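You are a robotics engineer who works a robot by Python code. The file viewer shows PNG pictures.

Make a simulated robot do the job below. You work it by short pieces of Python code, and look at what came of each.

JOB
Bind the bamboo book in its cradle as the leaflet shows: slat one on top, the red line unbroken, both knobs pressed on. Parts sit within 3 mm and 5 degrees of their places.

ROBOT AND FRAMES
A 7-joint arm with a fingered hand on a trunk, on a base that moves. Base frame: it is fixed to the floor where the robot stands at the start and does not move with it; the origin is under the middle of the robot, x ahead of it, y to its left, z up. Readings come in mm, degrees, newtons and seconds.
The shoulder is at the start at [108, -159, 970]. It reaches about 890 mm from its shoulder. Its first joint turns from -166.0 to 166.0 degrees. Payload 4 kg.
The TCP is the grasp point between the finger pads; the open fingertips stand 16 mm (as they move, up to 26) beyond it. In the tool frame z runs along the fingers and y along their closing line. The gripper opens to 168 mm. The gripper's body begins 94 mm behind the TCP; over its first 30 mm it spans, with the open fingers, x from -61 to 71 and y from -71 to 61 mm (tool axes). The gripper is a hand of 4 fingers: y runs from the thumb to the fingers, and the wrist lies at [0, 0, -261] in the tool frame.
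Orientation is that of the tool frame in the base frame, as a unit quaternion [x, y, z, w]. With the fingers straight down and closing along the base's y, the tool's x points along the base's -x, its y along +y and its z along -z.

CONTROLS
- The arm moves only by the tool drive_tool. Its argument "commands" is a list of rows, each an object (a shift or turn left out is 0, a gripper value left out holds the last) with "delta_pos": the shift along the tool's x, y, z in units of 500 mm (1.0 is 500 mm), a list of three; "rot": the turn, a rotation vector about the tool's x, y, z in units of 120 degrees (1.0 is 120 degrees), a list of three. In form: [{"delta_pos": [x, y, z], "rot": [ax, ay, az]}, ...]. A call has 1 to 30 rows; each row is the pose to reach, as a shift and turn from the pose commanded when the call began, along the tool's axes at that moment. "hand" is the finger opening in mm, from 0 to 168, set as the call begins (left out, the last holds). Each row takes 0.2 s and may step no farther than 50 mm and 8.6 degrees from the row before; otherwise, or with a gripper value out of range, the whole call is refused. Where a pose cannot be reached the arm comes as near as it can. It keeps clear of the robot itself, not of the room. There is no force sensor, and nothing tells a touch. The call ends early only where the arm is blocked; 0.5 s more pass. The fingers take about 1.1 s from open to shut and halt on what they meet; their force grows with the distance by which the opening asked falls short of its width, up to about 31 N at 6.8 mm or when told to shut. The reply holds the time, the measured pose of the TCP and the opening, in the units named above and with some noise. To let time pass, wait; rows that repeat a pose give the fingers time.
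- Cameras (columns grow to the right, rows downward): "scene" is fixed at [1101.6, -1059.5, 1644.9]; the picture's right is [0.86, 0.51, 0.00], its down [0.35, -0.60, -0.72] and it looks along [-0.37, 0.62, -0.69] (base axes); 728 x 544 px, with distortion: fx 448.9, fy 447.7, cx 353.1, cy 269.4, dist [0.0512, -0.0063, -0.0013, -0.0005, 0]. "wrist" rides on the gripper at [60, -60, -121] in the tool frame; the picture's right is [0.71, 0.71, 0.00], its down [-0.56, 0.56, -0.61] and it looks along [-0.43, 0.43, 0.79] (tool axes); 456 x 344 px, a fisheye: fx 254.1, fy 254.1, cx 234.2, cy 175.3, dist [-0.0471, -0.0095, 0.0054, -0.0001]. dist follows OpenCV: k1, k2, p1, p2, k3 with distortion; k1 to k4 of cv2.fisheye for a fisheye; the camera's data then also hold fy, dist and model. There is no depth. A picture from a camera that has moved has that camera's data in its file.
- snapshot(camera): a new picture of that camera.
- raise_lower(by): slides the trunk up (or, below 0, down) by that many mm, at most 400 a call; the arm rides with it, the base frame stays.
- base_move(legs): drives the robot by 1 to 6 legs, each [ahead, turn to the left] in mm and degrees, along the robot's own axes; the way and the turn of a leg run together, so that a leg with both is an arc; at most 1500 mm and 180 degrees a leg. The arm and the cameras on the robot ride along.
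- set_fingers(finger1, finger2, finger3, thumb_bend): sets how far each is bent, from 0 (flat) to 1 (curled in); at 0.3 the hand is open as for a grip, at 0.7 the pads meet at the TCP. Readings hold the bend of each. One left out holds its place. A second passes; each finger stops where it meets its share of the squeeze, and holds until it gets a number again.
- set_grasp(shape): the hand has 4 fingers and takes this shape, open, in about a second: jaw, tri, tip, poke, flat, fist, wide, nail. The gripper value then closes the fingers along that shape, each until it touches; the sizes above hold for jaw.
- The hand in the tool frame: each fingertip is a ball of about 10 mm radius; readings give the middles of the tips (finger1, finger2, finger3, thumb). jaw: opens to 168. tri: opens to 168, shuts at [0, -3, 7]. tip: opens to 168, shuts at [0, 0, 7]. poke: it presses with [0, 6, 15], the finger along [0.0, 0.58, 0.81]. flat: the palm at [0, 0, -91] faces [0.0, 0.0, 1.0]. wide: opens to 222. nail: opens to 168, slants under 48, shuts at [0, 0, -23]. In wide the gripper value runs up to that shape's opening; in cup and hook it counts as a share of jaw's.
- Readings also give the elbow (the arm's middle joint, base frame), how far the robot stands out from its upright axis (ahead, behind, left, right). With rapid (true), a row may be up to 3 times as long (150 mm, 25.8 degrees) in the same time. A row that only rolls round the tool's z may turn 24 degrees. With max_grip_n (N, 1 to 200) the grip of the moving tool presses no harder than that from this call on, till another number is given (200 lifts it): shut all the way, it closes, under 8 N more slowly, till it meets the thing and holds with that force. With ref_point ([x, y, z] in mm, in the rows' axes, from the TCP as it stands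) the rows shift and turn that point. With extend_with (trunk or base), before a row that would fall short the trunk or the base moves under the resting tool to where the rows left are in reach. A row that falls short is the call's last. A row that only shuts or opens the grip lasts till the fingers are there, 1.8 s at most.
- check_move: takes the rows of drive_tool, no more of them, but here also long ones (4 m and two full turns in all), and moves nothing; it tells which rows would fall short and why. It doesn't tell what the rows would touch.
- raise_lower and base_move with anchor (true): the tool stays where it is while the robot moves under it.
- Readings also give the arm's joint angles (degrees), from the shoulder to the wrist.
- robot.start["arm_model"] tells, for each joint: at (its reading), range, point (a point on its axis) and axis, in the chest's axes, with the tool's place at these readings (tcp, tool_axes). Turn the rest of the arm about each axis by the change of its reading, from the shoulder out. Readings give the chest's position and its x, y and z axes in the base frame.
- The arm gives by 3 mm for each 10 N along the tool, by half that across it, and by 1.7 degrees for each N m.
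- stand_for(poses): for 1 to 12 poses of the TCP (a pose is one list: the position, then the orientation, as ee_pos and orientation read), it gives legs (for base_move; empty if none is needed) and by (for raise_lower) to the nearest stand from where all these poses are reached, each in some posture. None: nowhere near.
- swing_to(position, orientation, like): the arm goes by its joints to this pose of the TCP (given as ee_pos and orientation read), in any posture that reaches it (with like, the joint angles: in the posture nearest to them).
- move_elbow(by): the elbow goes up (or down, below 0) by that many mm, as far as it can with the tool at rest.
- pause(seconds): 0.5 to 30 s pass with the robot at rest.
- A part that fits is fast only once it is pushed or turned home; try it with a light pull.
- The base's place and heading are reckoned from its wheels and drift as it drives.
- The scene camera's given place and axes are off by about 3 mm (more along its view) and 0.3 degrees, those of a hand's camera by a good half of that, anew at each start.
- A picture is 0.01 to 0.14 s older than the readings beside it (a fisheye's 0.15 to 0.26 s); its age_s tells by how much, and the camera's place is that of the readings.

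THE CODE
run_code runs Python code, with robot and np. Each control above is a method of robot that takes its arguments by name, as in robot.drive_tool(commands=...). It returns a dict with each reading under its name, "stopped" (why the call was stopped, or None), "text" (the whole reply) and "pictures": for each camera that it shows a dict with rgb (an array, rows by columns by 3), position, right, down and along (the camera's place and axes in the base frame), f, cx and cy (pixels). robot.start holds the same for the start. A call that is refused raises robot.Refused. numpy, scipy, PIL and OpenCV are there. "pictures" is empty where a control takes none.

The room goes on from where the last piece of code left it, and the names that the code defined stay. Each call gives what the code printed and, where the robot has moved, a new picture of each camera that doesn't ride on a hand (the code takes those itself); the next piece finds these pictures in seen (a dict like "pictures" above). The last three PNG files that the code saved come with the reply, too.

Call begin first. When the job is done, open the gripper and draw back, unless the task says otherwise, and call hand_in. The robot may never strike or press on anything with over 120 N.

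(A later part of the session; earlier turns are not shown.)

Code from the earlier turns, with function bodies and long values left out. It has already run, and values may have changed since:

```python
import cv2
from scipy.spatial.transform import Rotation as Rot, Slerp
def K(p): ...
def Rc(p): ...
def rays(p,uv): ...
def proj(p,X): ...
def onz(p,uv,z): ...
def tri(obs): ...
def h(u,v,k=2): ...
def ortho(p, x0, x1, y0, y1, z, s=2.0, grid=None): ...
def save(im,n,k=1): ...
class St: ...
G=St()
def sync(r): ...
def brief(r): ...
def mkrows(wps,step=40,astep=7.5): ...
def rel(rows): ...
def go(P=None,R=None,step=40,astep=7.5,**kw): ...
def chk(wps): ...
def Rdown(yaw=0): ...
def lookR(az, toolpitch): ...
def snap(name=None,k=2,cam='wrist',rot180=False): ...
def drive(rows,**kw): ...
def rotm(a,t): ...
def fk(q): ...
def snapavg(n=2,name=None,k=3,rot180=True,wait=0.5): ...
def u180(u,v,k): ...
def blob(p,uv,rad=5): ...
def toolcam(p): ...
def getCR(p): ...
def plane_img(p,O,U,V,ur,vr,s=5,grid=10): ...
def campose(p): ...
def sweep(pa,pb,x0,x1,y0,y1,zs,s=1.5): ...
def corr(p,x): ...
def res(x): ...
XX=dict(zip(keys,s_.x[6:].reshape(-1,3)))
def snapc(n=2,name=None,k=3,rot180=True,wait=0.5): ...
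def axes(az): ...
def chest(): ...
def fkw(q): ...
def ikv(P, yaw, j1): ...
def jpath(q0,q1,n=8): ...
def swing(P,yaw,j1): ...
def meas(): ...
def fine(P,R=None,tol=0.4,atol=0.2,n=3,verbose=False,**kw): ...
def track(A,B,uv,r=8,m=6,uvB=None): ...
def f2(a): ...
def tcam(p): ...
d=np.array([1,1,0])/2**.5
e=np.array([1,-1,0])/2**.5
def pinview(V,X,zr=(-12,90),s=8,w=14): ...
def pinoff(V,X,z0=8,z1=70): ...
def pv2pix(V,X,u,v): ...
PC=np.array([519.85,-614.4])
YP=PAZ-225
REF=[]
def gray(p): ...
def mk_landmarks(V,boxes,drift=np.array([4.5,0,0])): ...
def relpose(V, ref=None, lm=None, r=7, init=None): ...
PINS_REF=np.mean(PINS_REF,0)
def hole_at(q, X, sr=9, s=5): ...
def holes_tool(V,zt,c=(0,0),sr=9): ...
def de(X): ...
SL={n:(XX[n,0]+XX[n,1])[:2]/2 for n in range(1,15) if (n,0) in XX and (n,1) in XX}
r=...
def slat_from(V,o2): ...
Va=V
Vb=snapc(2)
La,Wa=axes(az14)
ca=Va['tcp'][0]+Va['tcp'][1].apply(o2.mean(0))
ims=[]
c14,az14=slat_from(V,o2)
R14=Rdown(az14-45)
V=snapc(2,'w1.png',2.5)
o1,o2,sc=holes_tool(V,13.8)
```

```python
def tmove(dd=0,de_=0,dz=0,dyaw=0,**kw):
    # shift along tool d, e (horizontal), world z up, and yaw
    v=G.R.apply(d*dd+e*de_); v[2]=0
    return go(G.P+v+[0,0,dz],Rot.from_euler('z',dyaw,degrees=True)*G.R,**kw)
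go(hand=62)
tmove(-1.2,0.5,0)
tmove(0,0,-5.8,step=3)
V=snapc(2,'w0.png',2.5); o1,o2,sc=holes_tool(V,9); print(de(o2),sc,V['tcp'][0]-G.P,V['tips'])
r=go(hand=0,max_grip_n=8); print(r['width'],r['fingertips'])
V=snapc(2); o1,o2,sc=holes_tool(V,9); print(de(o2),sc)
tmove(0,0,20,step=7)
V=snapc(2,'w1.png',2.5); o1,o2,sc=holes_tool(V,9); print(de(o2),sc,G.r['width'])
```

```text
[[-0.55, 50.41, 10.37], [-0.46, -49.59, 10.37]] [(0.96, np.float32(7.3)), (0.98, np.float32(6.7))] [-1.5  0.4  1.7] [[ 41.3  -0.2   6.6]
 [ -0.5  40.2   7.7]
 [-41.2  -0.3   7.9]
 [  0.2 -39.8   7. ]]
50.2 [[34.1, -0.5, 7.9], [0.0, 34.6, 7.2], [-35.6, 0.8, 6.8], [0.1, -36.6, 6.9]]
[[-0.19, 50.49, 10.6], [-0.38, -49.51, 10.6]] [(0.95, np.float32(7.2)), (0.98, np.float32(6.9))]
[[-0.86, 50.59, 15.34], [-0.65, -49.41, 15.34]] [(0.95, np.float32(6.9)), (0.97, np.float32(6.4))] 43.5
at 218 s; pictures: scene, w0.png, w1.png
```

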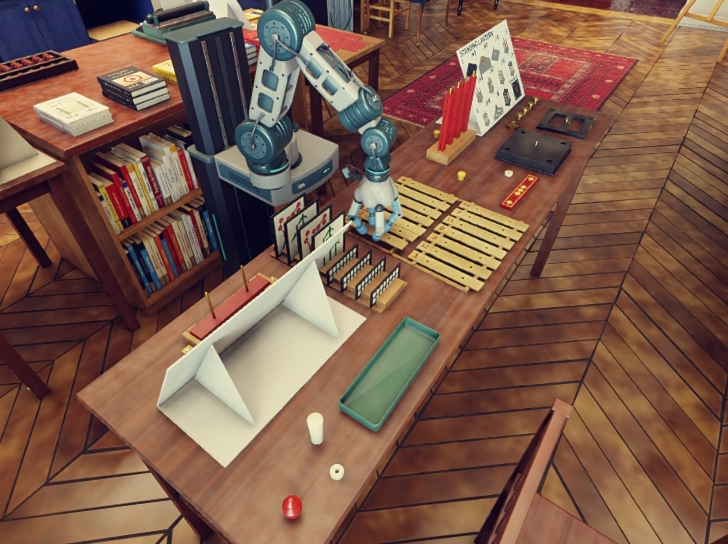

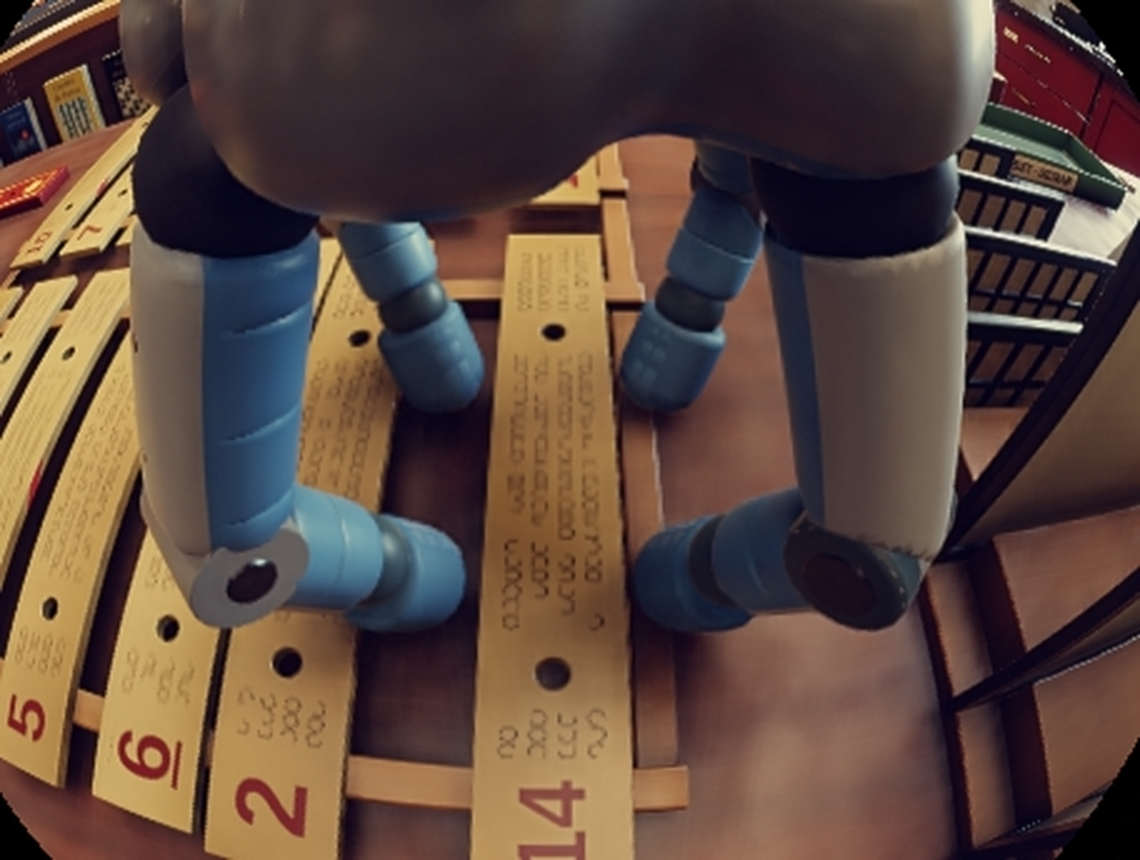

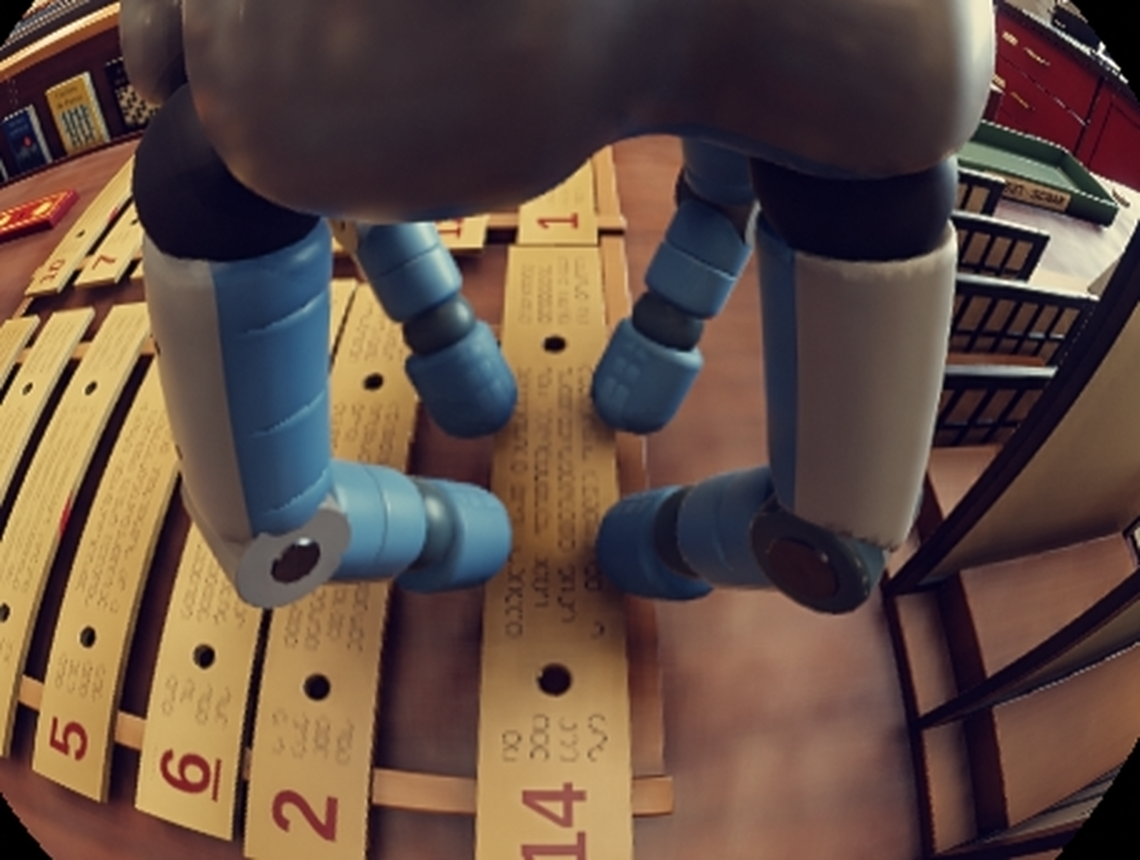

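```python
print(G.r['fingertips'],G.r['bend'])
V=snapc(1); o1,o2,sc=holes_tool(V,15); print(de(o2),G.r['width'],G.r['fingertips'])
tmove(0,0,-15.5,step=6)
V=snapc(1); o1,o2,sc=holes_tool(V,15); print(de(o2),G.r['width'],G.r['fingertips'],V['tcp'][0]-G.P)
go(hand=62)
V=snapc(2,'w1.png',2.5); o1,o2,sc=holes_tool(V,15); print(de(o2),sc,G.r['width'],G.P)
```

```text
[[25.6, -0.9, 5.4], [-0.2, 25.9, 4.4], [-29.3, 0.3, 4.7], [0.0, -29.1, 5.3]] [0.62, 0.62, 0.61, 0.6]
[[-0.86, 50.58, 15.34], [-0.66, -49.42, 15.34]] 43.5 [[25.6, -0.9, 5.4], [-0.2, 25.9, 4.4], [-29.3, 0.3, 4.7], [0.0, -29.1, 5.3]]
[[-0.73, 50.44, 15.37], [-0.57, -49.56, 15.37]] 44.1 [[25.6, -0.9, 5.4], [-0.2, 25.9, 4.4], [-29.3, 0.3, 4.7], [0.0, -29.1, 5.3]] [-1.3  0.3  2.4]
[[-0.73, 50.4, 14.05], [-0.62, -49.6, 14.05]] [(0.95, np.float32(7.5)), (0.97, np.float32(6.8))] 62.8 [ 668.8 -213.7  874.8]
at 221 s; pictures: scene, w1.png
```

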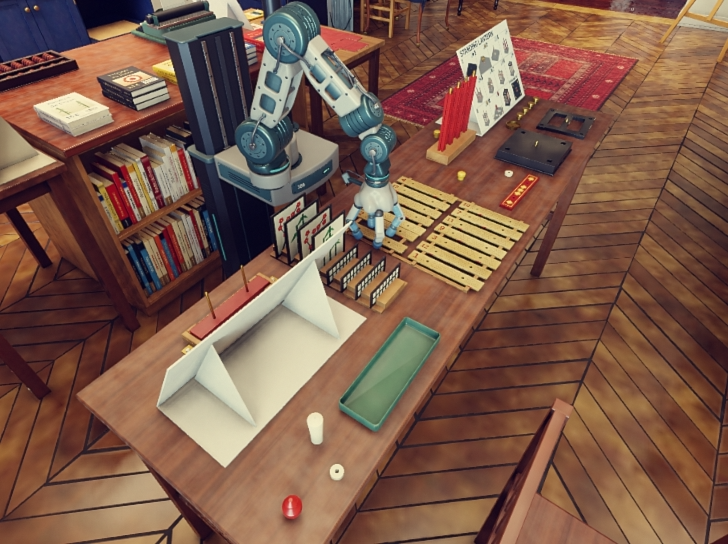

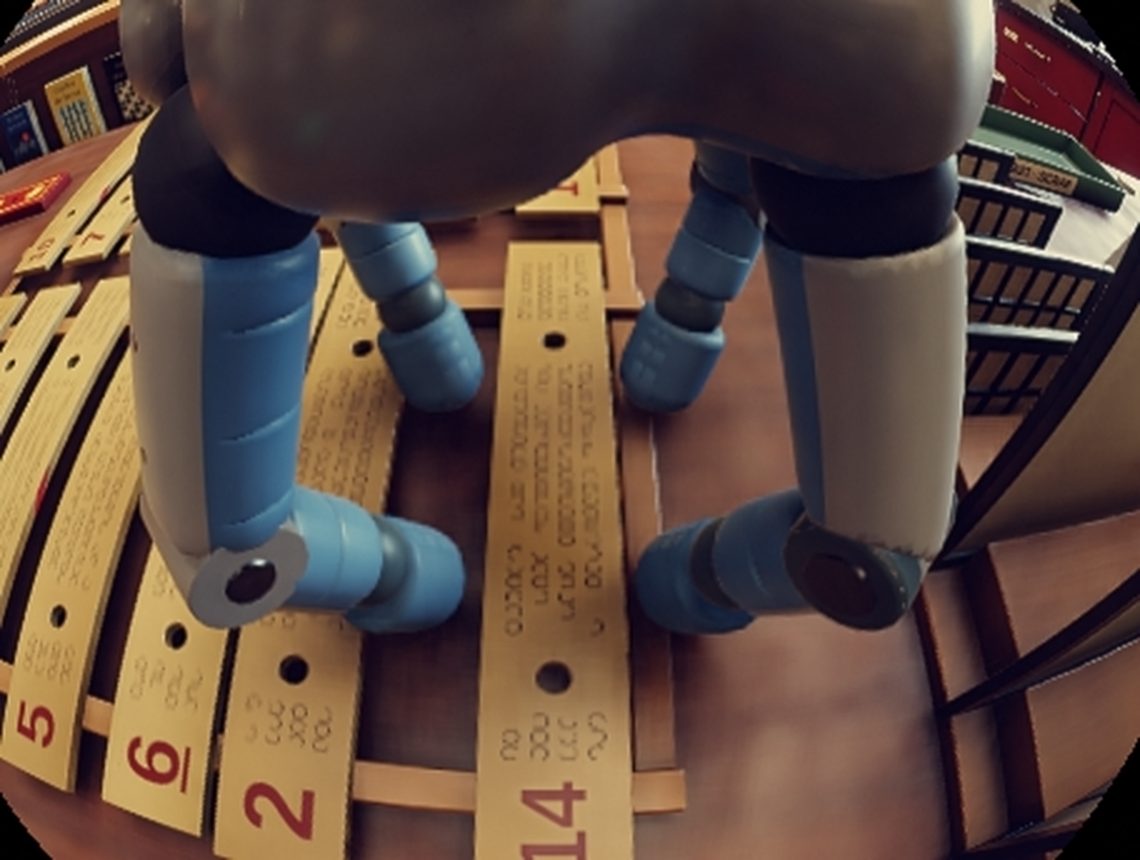

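```python
tmove(0,0,-2,step=3)
tmove(-15.5,0,0,step=4)
V=snapc(2); o1,o2,sc=holes_tool(V,12); print(de(o2),sc)
c=o2.mean(0); tmove(c@d,c@e,0,step=4)
V=snapc(2); o1,o2,sc=holes_tool(V,12); print(de(o2),sc)
c=o2.mean(0); tmove(0,0,-(c[2]-5.5),step=3)
V=snapc(2,'w1.png',2.5); o1,o2,sc=holes_tool(V,6); print(de(o2),sc,V['tcp'][0]-G.P,G.P,V['tips'])
```

```text
[[4.22, 49.38, 11.29], [4.0, -50.62, 11.29]] [(0.97, np.float32(7.4)), (0.97, np.float32(6.9))]
[[0.01, 50.56, 11.07], [-0.18, -49.44, 11.07]] [(0.96, np.float32(7.4)), (0.98, np.float32(6.8))]
[[0.74, 49.7, 5.67], [0.7, -50.3, 5.67]] [(0.97, np.float32(7.3)), (0.98, np.float32(6.9))] [-0.4  0.1 -0.4] [ 668.2 -225.1  867.2] [[ 40.4   0.1   5.7]
 [ -0.3  41.4   6.8]
 [-40.9   0.2   7.2]
 [  0.6 -41.3   7.2]]
at 226 s; pictures: scene, w1.png
```

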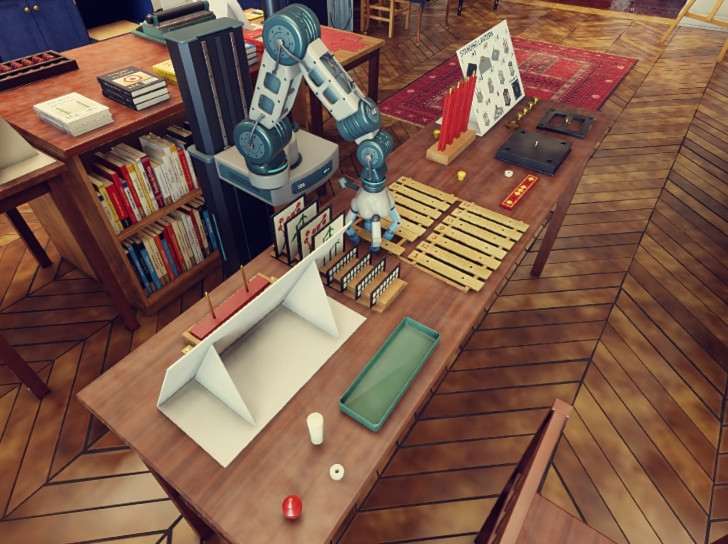

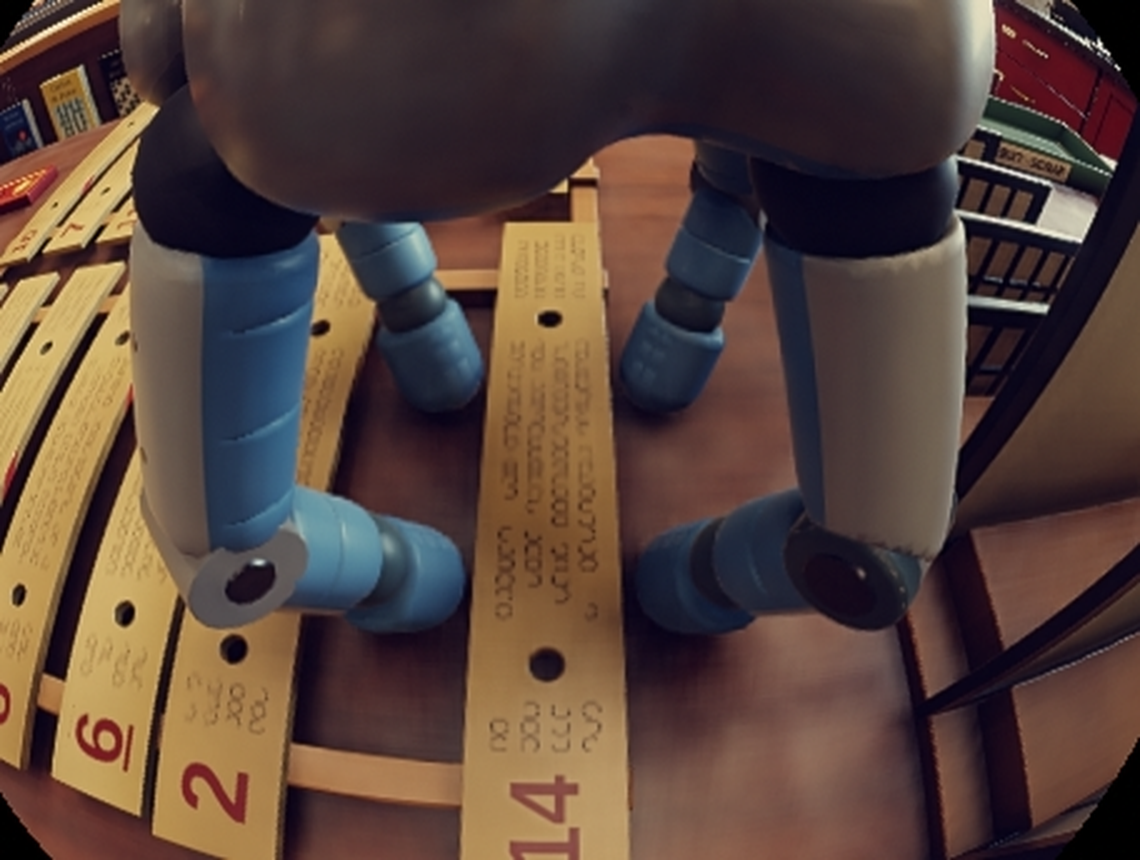

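```python
r=go(hand=0,max_grip_n=8); print(r['width'],r['fingertips'])
V=snapc(2); o1,o2,sc=holes_tool(V,6); print(de(o2),sc)
tmove(0,0,24,step=8)
V=snapc(2); o1,o2,sc=holes_tool(V,6); print(de(o2),sc,G.r['width'],G.r['fingertips'])
V=snapc(2,'w1.png',2.5,wait=3); o1,o2,sc=holes_tool(V,6); print(de(o2),sc,G.r['width'])
```

```text
49.3 [[34.1, 0.5, 5.7], [0.2, 33.6, 6.9], [-32.9, -0.2, 5.4], [-0.1, -32.0, 5.6]]
[[1.11, 49.27, 5.43], [0.89, -50.73, 5.43]] [(0.95, np.float32(7.4)), (0.98, np.float32(6.9))]
[[1.14, 49.46, 5.14], [0.8, -50.54, 5.14]] [(0.96, np.float32(7.3)), (0.97, np.float32(6.8))] 49.3 [[34.1, 0.5, 5.7], [0.2, 33.6, 6.9], [-32.9, -0.2, 5.4], [-0.1, -32.0, 5.6]]
[[1.14, 49.8, 4.26], [0.85, -50.2, 4.26]] [(0.96, np.float32(7.3)), (0.98, np.float32(6.9))] 49.2
at 232 s; pictures: scene, w1.png
```

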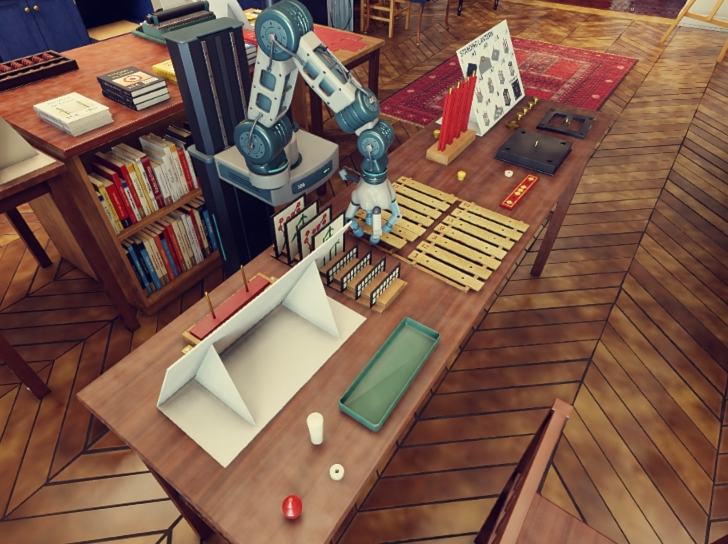

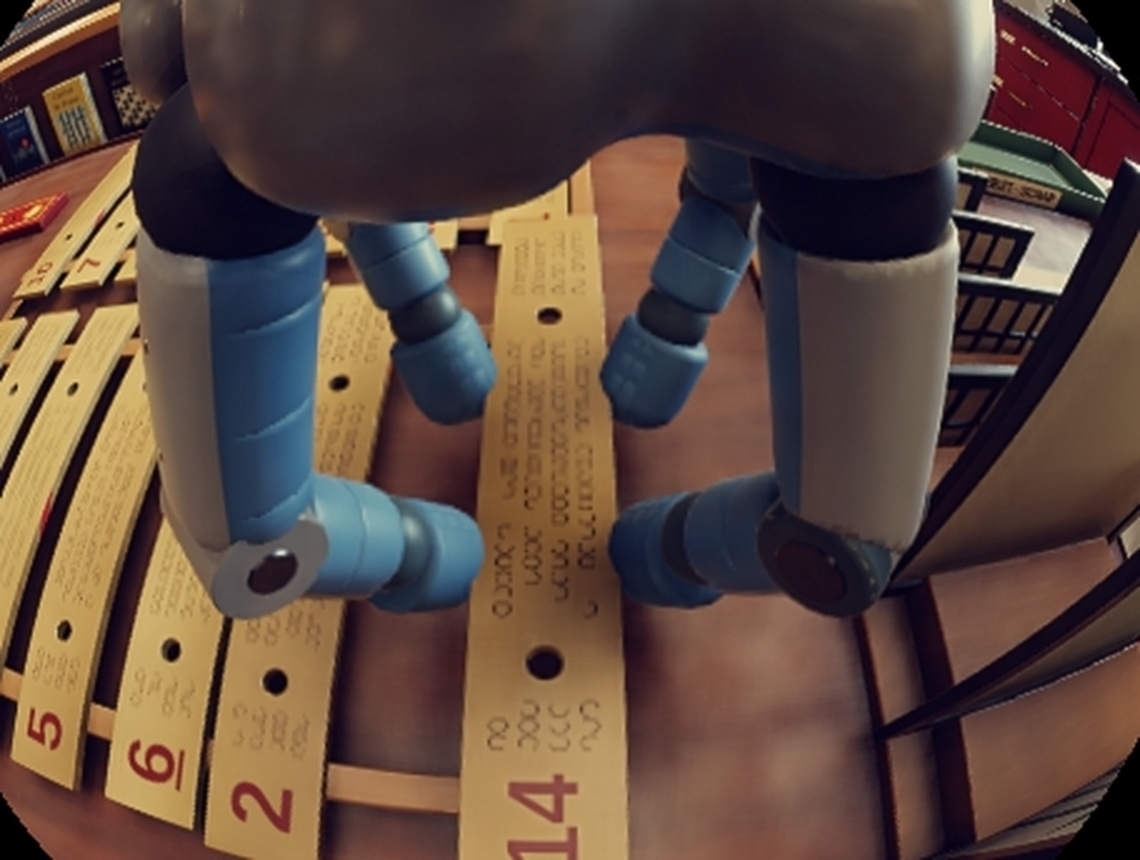

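```python
for i in range(4):
    V=snapc(2,wait=2.5); o1,o2,sc=holes_tool(V,5.3); print(G.r['t'],de(o1),de(o2)[0],G.r['width'],G.r['fingertips'])
save(V['rgb'][::-1,::-1].copy(),'w1.png',2.5)
S=snap(cam='scene'); save(S['rgb'][150:290,310:450],'c.png',6)
```

```text
234.3 [[0.83, 49.51, 5.3], [0.77, -51.26, 5.3]] [0.81, 49.78, 4.34] 50.2 [[32.9, 0.4, 6.3], [-0.2, 33.3, 6.4], [-32.2, -1.1, 5.8], [-0.1, -32.0, 5.6]]
236.8 [[0.69, 49.53, 5.3], [0.72, -50.89, 5.3]] [0.69, 49.68, 4.77] 49.4 [[32.9, 0.4, 6.3], [-0.2, 33.3, 6.4], [-32.2, -1.1, 5.8], [-0.1, -32.0, 5.6]]
239.3 [[0.56, 49.77, 5.3], [0.79, -50.83, 5.3]] [0.56, 49.98, 4.54] 47.9 [[32.9, 0.4, 6.3], [-0.2, 33.3, 6.4], [-32.2, -1.1, 5.8], [-0.1, -32.0, 5.6]]
241.8 [[0.64, 49.81, 5.3], [0.79, -50.81, 5.3]] [0.63, 50.03, 4.52] 48.4 [[32.9, 0.4, 6.3], [-0.2, 33.3, 6.4], [-32.2, -1.1, 5.8], [-0.1, -32.0, 5.6]]
at 242 s; pictures: scene, w1.png, c.png
```

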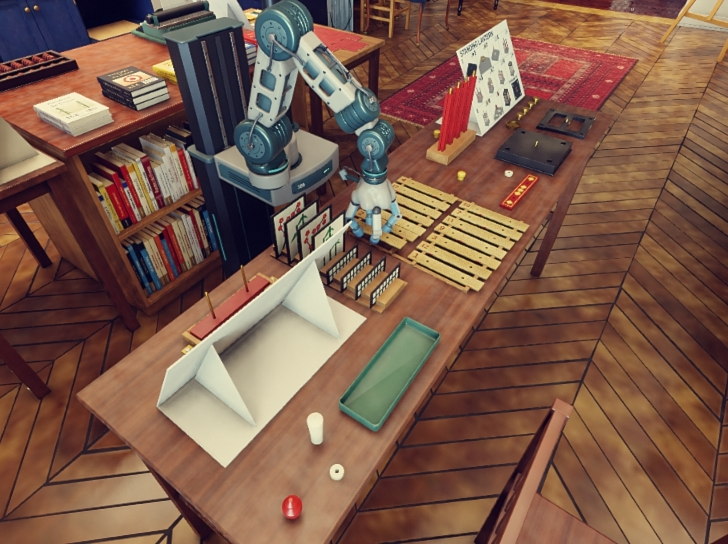

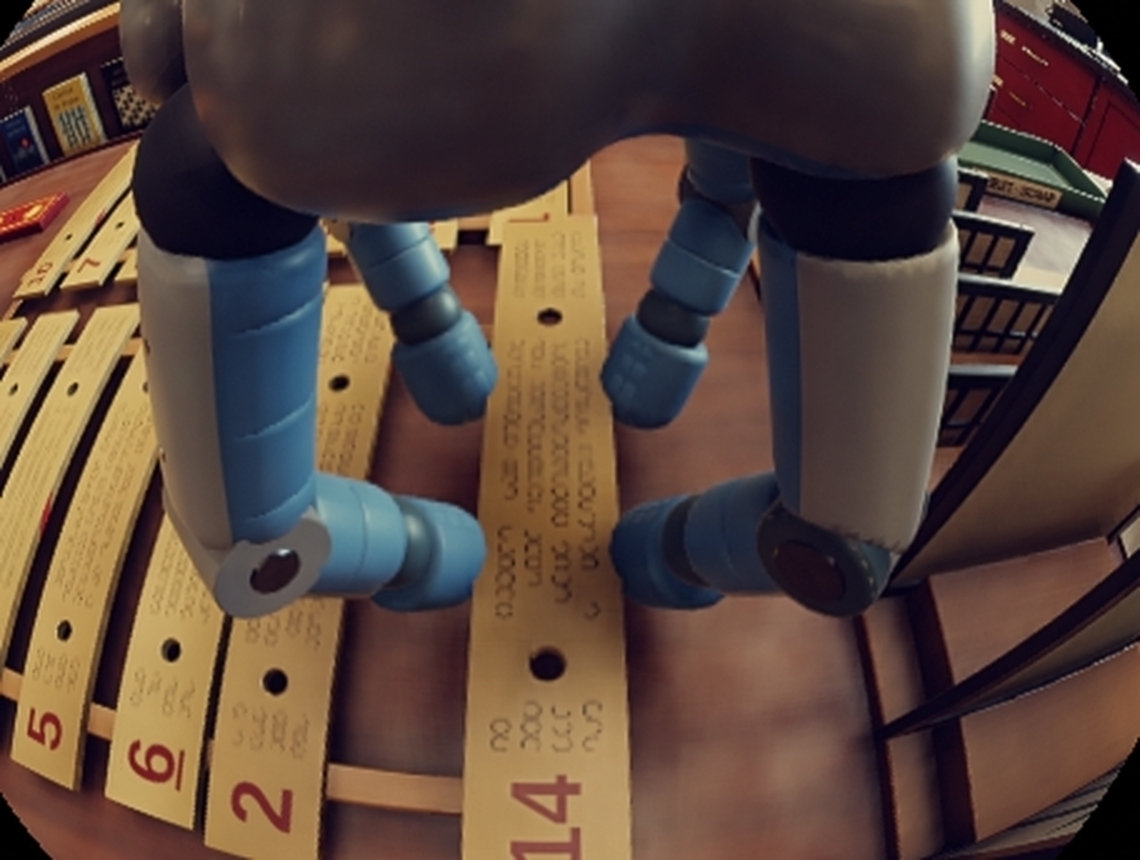

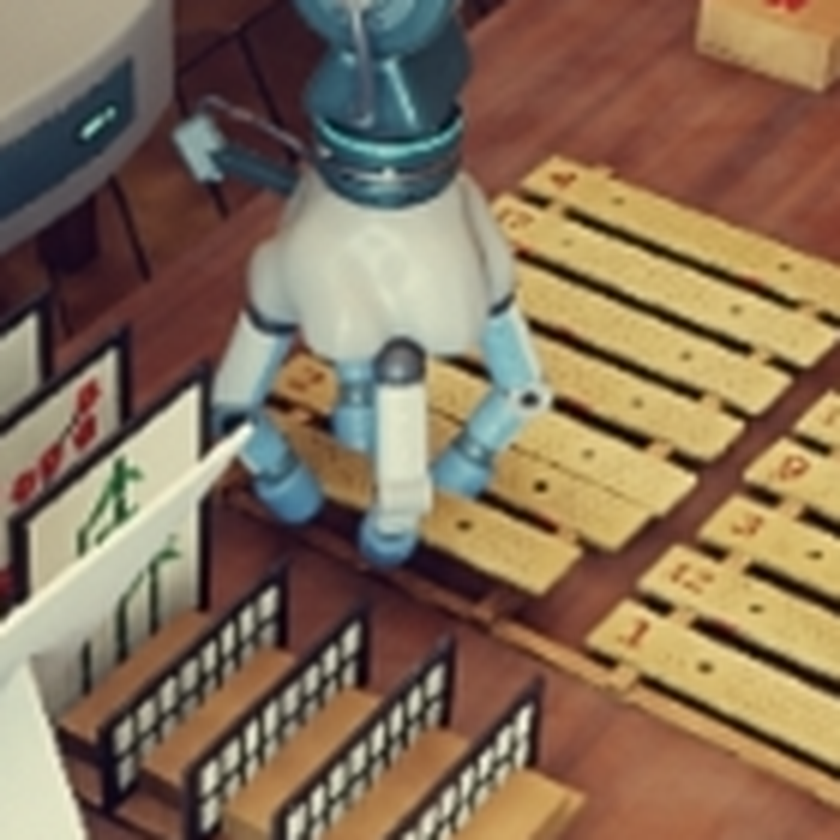

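```python
def carry_to_pins(zh=978):
    P=G.P.copy(); y0=G.R
    wp=[([P[0],P[1],930],None)]
    if P[0]>760: wp+=[([P[0]-60,max(P[1],-200),985],None),([680,-180,1040],None)]
    else: wp+=[([P[0],max(P[1],-200),1000],None),([640,-215 if P[1]<-100 else -150,1045],None)]
    wp+=[([530,-380,1050],Rdown(-95)),([515,-560,1045],Rdown(YP)),([*HOV,1005],None),([*HOV,zh],None)]
    return drive(mkrows(wp,30,6))
HOV=np.array([520.5,-616.5])
def align_err(V,zt=5):
    o1,o2,sc=holes_tool(V,zt,sr=5); R_,t_,n_,m_=relpose(V); pins=R_.apply(PINS_REF)+t_
    dv=pins-o2; a=lambda X: np.arctan2((X[0]-X[1])@d,(X[0]-X[1])@e)
    return dict(dd=(dv@d).mean(),de=(dv@e).mean(),ang=np.degrees(a(pins)-a(o2)),gap=pins[:,2].mean()-o2[:,2].mean(),hz=o2[0,2],n=n_,m=m_,sc=min(s_[0] for s_ in sc),each=np.hypot(dv@d,dv@e).max(),pins=pins,holes=o2)
def pe(E): print({k:round(float(v),2) for k,v in E.items() if k not in('pins','holes')})
def align(n=6,tol=0.45,zt=5,gain=0.85):
    for i in range(n):
        V=snapc(2,wait=0); E=align_err(V,zt); pe(E)
        if E['sc']<0.8 or E['n']<25: print('BAD VIEW'); return None,V
        if E['each']<tol: return E,V
        if i<n-1: tmove(gain*E['dd'],gain*E['de'],0,-gain*E['ang'])
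    return E,V
r=carry_to_pins(); print(brief(r))
G.r=robot.pause(seconds=0.5)
E,V=align(); save(V['rgb'][::-1,::-1].copy(),'w1.png',2.5); print(G.P)
```

```text
t=247.7 pos=[519.9, -617.3, 976.9] q=[0.939, 0.344, -0.001, -0.001] w=48.7 stop=None J=[76.3, -29.0, 19.2, 98.6, 0.0, 62.3, -5.3]
{'dd': -0.58, 'de': 0.3, 'ang': -0.21, 'gap': 11.17, 'hz': 3.52, 'n': 76.0, 'm': 0.05, 'sc': 0.88, 'each': 0.85}
{'dd': -0.56, 'de': 0.31, 'ang': -0.23, 'gap': 11.19, 'hz': 3.54, 'n': 77.0, 'm': 0.07, 'sc': 0.89, 'each': 0.86}
{'dd': 0.54, 'de': -0.03, 'ang': 0.24, 'gap': 11.03, 'hz': 3.62, 'n': 78.0, 'm': 0.06, 'sc': 0.89, 'each': 0.75}
{'dd': -0.03, 'de': 0.0, 'ang': -0.1, 'gap': 11.54, 'hz': 3.91, 'n': 78.0, 'm': 0.07, 'sc': 0.89, 'each': 0.14}
[ 520. -616.  978.]
at 250 s; pictures: scene, w1.png
```

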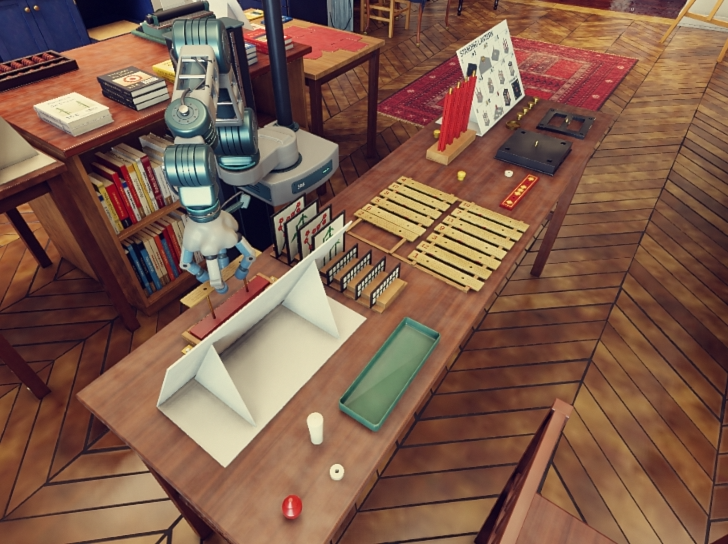

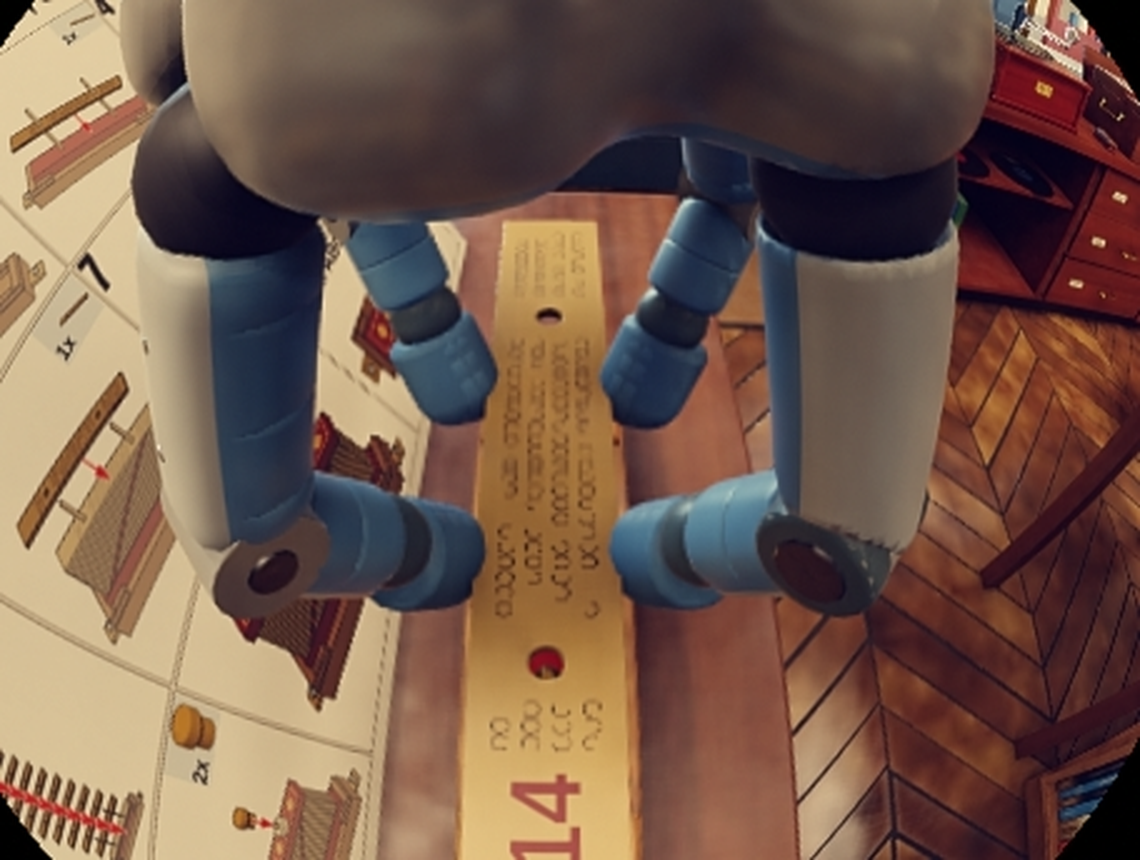

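```python
def holecrops(V,zt=4.5):
    q=tcam(V); return np.vstack([plane_img(q,e*s1+[0,0,zt],-d,e,(-9,9),(-9,9),12,None) for s1 in (-50,50)])
ims=[holecrops(V)]
for dz in (-4.5,-3.5,-3.5,-4,-6):
    tmove(0,0,dz,step=2); V=snapc(2,wait=0); E=align_err(V); pe(E); ims.append(holecrops(V))
    if abs(E['dd'])>1.6 or abs(E['hz']-4)>2.5 and E['gap']>3: break
save(np.hstack(ims),'o.png'); save(V['rgb'][::-1,::-1].copy(),'w1.png',2.5); print(G.P)
```

```text
{'dd': 0.43, 'de': -0.43, 'ang': -0.18, 'gap': 7.02, 'hz': 3.89, 'n': 77.0, 'm': 0.06, 'sc': 0.88, 'each': 0.78}
{'dd': 0.51, 'de': -0.42, 'ang': -0.19, 'gap': 3.95, 'hz': 3.85, 'n': 73.0, 'm': 0.06, 'sc': 0.77, 'each': 0.84}
{'dd': 1.05, 'de': -0.56, 'ang': -0.33, 'gap': -0.1, 'hz': 4.57, 'n': 73.0, 'm': 0.06, 'sc': 0.76, 'each': 1.47}
{'dd': 0.85, 'de': -0.78, 'ang': -0.1, 'gap': -3.86, 'hz': 4.04, 'n': 73.0, 'm': 0.07, 'sc': 0.75, 'each': 1.27}
{'dd': 0.07, 'de': -0.76, 'ang': -0.17, 'gap': -9.02, 'hz': 3.51, 'n': 71.0, 'm': 0.09, 'sc': 0.69, 'each': 0.86}
[ 520.  -616.   956.5]
at 255 s; pictures: scene, o.png, w1.png
```

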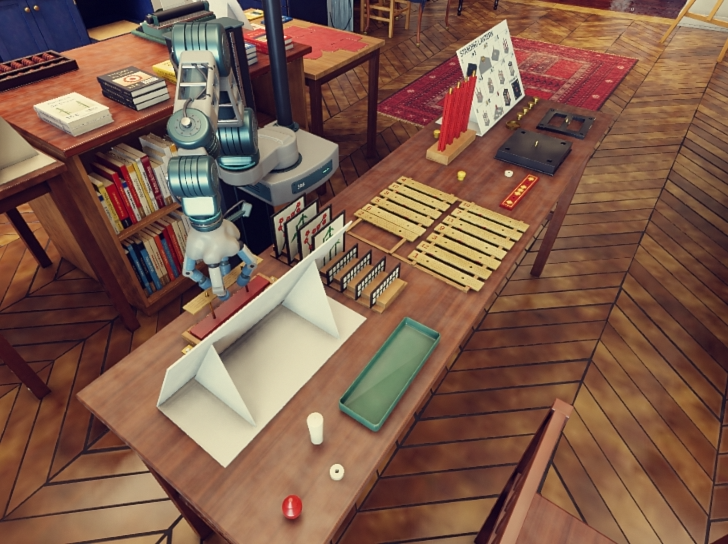

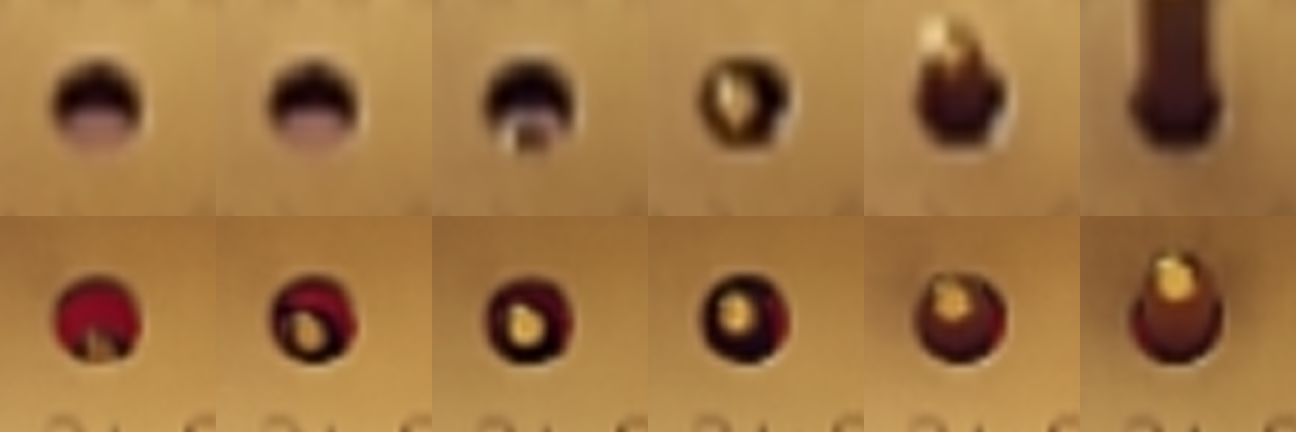

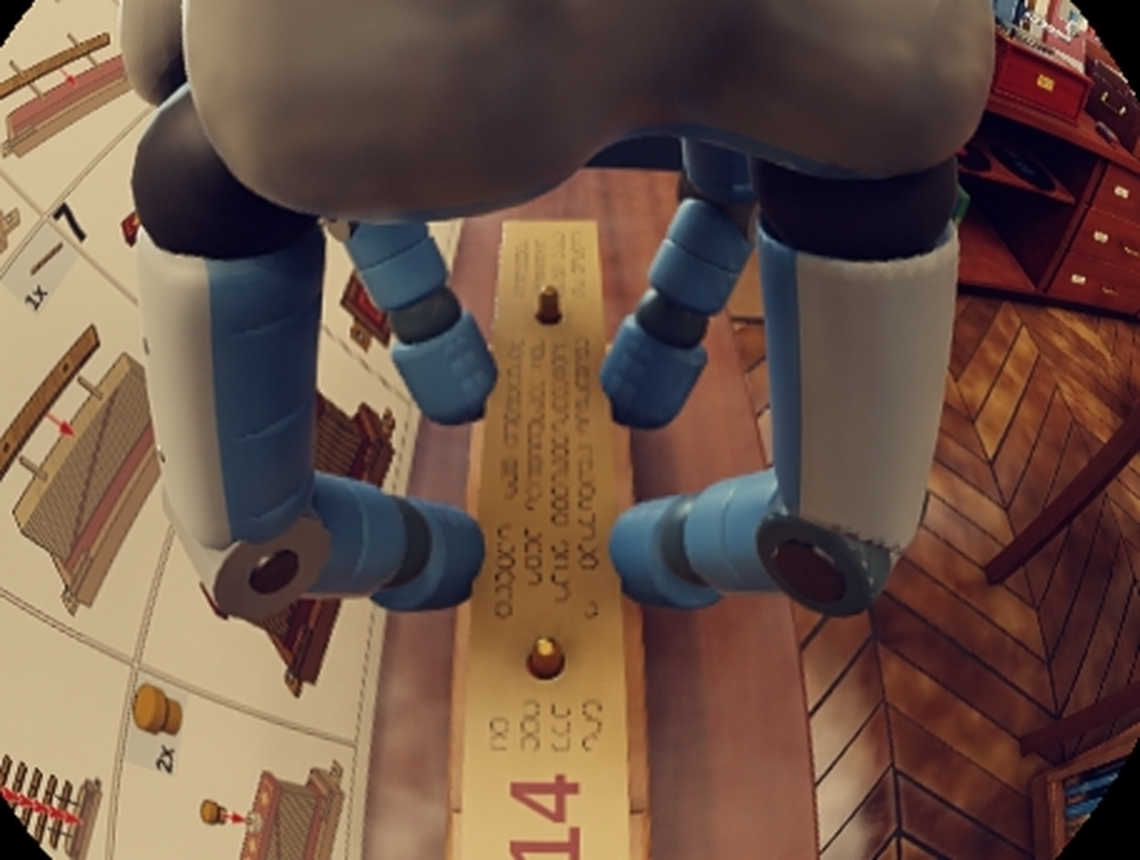

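```python
ims=[]
for z in (935,915,899.5):
    go([G.P[0],G.P[1],z],step=5); V=snapc(1,wait=0); ims.append(holecrops(V)); print(z,V['tcp'][0]-G.P,G.r['width'])
Vr=V
go(hand=62); V=snapc(1); ims.append(holecrops(V,17))
go([G.P[0],G.P[1],978],step=20); V=snapc(2,'w1.png',2.5)
o1,o2,sc=holes_tool(V,978-884,sr=5); print(de(o1),sc)
save(np.hstack(ims),'o.png'); save(Vr['rgb'][::-1,::-1].copy(),'w0.png',2.5)
```

```text
935 [-1.1  0.3 -0.4] 48.5
915 [-0.7  1.6  0.4] 48.8
899.5 [-2.2  0.1  0. ] 48.7
[[3.31, 48.23, 94.0], [3.37, -52.22, 94.0]] [(0.71, np.float32(8.8)), (0.72, np.float32(8.3))]
at 263 s; pictures: scene, w1.png, o.png, w0.png
```

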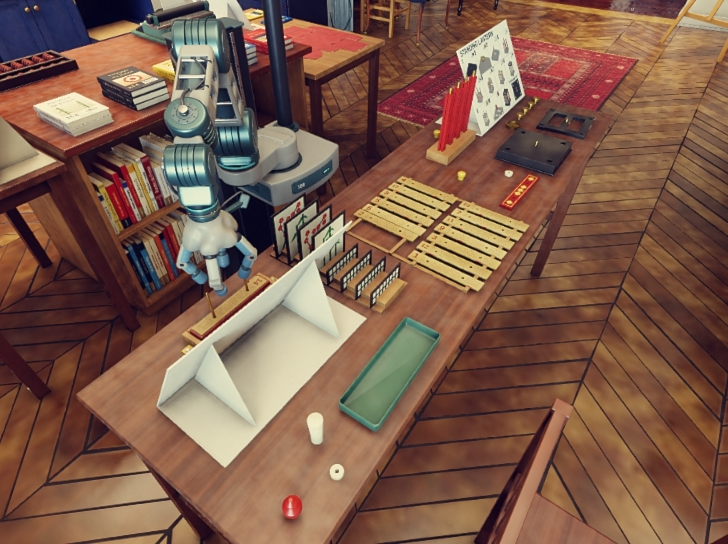

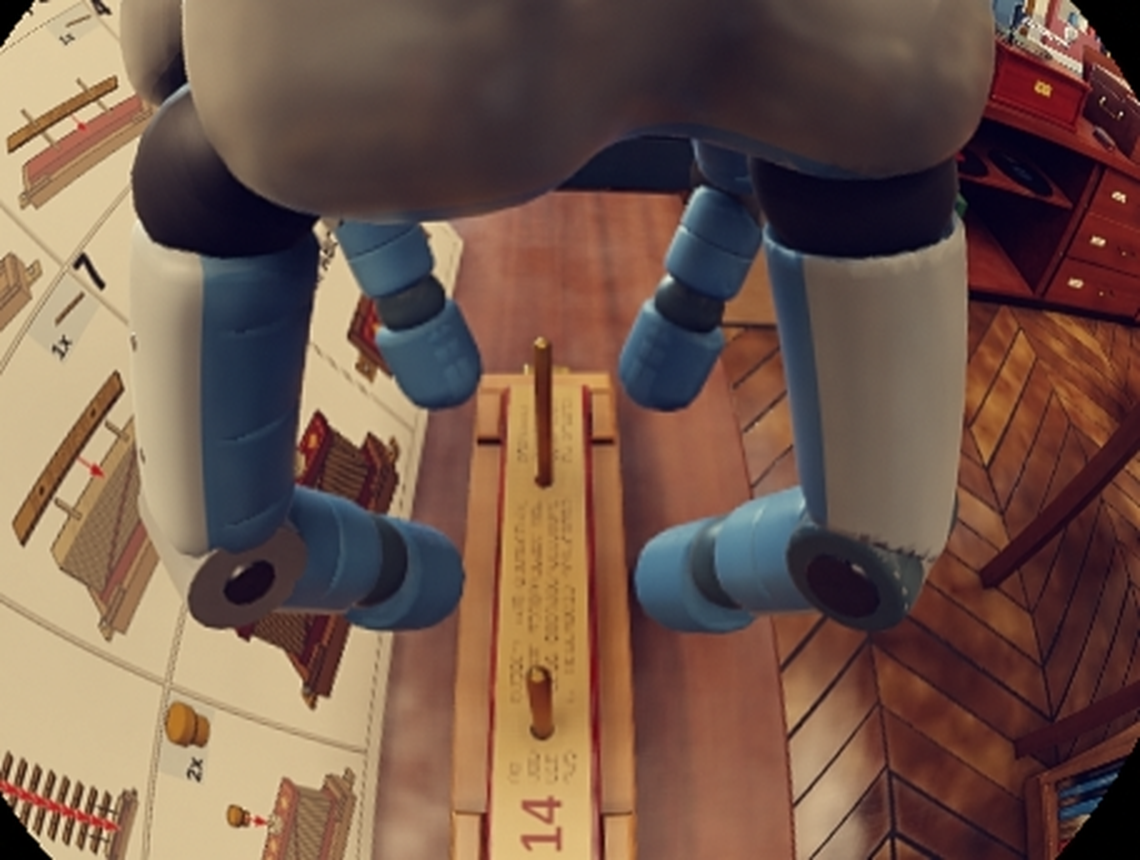

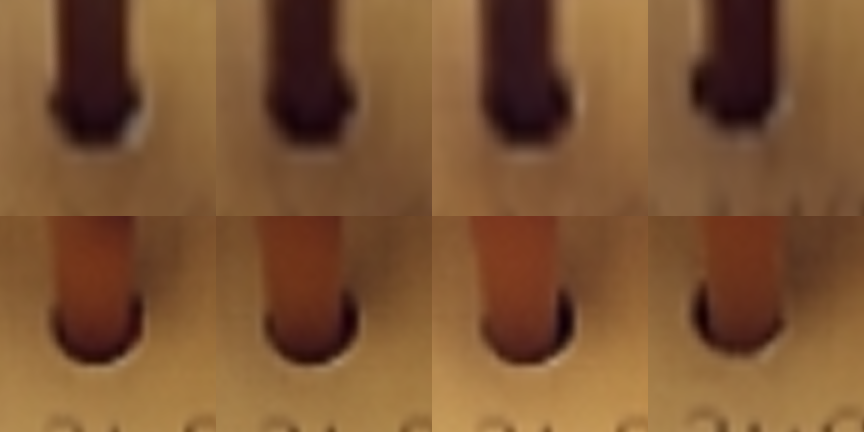

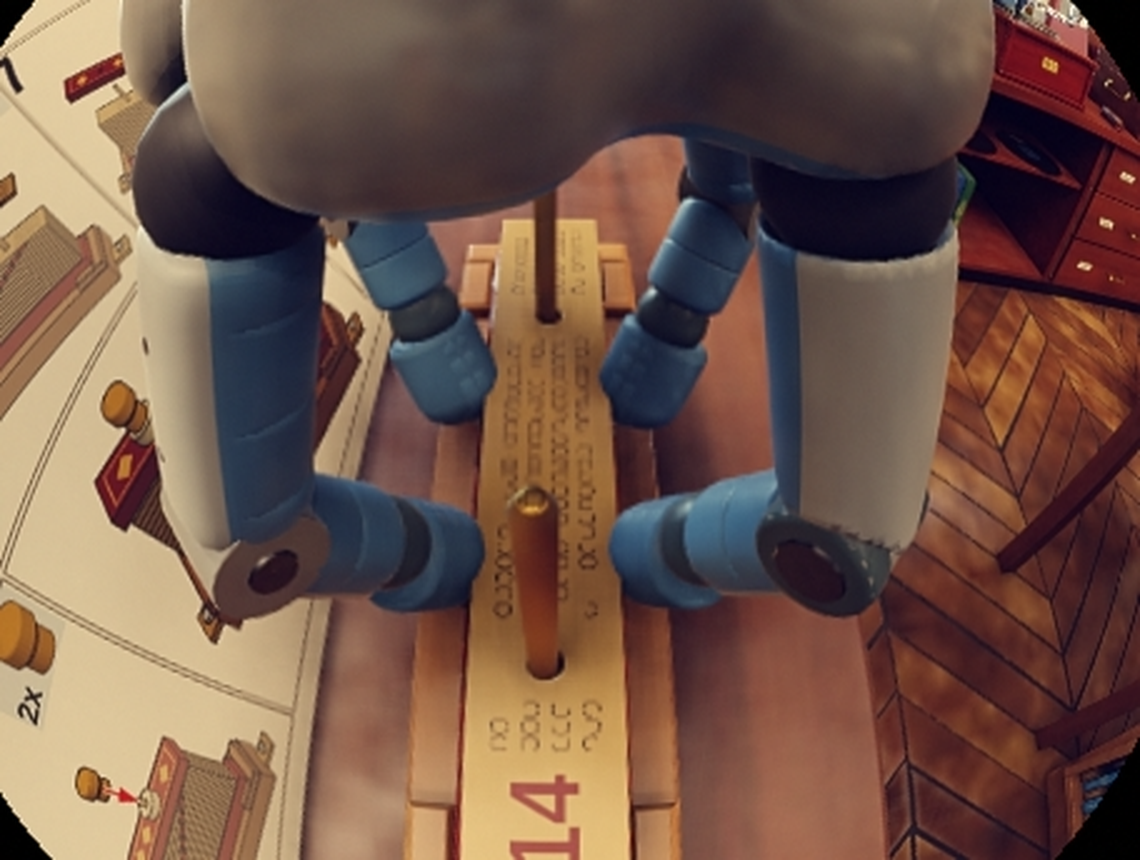

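```python
def find_pins(V,show=None):
    R_,t_,n_,m_=relpose(V); pins=R_.apply(PINS_REF)+t_; q=tcam(V); out=[];ims=[]
    for X in pins:
        s=10; im=plane_img(q,X,-d,e,(-6,6),(-6,6),s,None); g=im.astype(np.float32)[...,1]
        Y,X_=np.mgrid[-28:29,-28:29]/s; rr=np.hypot(X_,Y); T=np.clip(2.0-rr,0,1).astype(np.float32); M=(rr<=2.7).astype(np.float32); T=(T-T[M>0].mean())*M
        c=cv2.matchTemplate(g,T,cv2.TM_CCORR); j,i=np.unravel_index(c.argmax(),c.shape)
        Xn=X-d*((i+28)/s-6)+e*((j+28)/s-6); out.append(R_.inv().apply(Xn-t_))
        im=im.copy(); cv2.circle(im,(i+28,j+28),25,(0,255,0),1); ims.append(im)
    return np.array(out),np.vstack(ims[::-1])
pn,im=find_pins(V); print(de(pn),de(PINS_REF))
print([de(find_pins(Vx)[0]) for Vx in REF[1:3]])
rot=Rot.from_euler('z',-0.55,degrees=True)
SLG={n:(rot.apply([*(SL[n]-SL[14]),0])[:2]+[668.8,-213.4]) for n in SL}; SAZ={n:-6.9 for n in SL}
NV=np.array([np.sin(np.radians(6.9)),np.cos(np.radians(6.9))])
SLG[2]=SLG[2]+10.8*NV
def to_slats(xy,az=-6.9,z=892,w=47):
    Rz=Rdown(az-45)
    wp=[([*HOV,1005],None),([515,-560,1045],None),([530,-380,1050],Rdown(-95)),([650,-190,1040],Rz)]
    wp+=[([xy[0],xy[1],950 if xy[0]>760 else 960],None),([xy[0],xy[1],z],None)] if xy[1]>-150 or xy[0]<760 else [([xy[0]-40,-190,975],None),([xy[0],xy[1],930],None),([xy[0],xy[1],z],None)]
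    return drive(mkrows(wp,35,7.5),hand=w)
def locate(n,sr=11,name=None,wait=0.5):
    V=snapc(2,name,2,wait=wait); c=G.R.inv().apply(np.array([*SLG[n],861])-G.P)
    o1,o2,sc=holes_tool(V,c[2],c[:2],sr); ok=min(s_[0] for s_ in sc)>0.85 and abs(o2[0,2]-c[2])<4.5
    cw,az=slat_from(V,o2); print('slat',n,de(o2),f2([s_[0] for s_ in sc]),cw,round(az,2),'' if ok else 'BAD')
    assert ok
    SLG[n]=cw[:2]; SAZ[n]=az; G.sz=cw[2]; G.V=V; return o2
def centre(n,zt,tol=0.9,n_=3,step=6):
    # bring the slat's top to tool height zt, centred
    for i in range(n_):
        go([*SLG[n],G.sz+zt],Rdown(SAZ[n]-45),step=step); assert G.ok
        o2=locate(n,6,wait=0); c=o2.mean(0)
        if abs(c@d)<tol and abs(c[2]-zt)<tol: break
    return o2
def spread(n,w=73):
    centre(n,20,1.2,2,10); centre(n,14.2,1.0,1,3)
    if G.P[2]-G.sz>14.9: go([*G.P[:2],G.sz+14.2],step=3)
    go(hand=w); G.r=robot.pause(seconds=0.5); go(hand=61)
def grip(n):
    centre(n,18,1.0,2,10); centre(n,5.4,0.9,2,4)
    r=go(hand=0,max_grip_n=8); V=snapc(1); o1,o2,sc=holes_tool(V,5.3,sr=5); print('closed',r['width'],de(o2))
    tmove(0,0,24,step=8); V=snapc(2,'g.png',2); o1,o2,sc=holes_tool(V,5.3,sr=5); print('lifted',G.r['width'],de(o2))
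    assert 44<G.r['width']<54 and 2<o2[0,2]<8.5
    G.hold=o2
to_slats(SLG[13]); print(brief(G.r)); locate(13,name='w0.png')
spread(13); V=snapc(1,'w1.png',2)
```

```text
[[1.05, 48.4, 14.5], [1.63, -51.55, 14.5]] [[1.05, 47.6, 14.5], [1.13, -52.55, 14.5]]
[[[1.35, 47.2, 14.5], [1.53, -52.05, 14.5]], [[1.15, 47.3, 14.5], [2.03, -52.95, 14.5]]]
t=268.2 pos=[698.9, 20.7, 891.4] q=[0.439, 0.898, 0.0, 0.0] w=48.5 stop=None J=[23.6, -72.0, 23.7, 111.3, -0.1, 45.1, 2.7]
slat 13 [[-1.33, 55.06, 30.06], [-0.85, -44.94, 30.06]] [0.99, 0.98] [692.9  18.4 861.9] -6.63 
slat 13 [[-0.24, 49.95, 20.24], [-0.82, -50.05, 20.24]] [0.96, 0.97] [692.9  17.9 861.7] -6.96 
slat 13 [[0.69, 48.15, 15.47], [0.62, -51.85, 15.47]] [0.97, 0.98] [694.8  18.3 860.4] -7.0
at 274 s; pictures: scene, w0.png, w1.png
```

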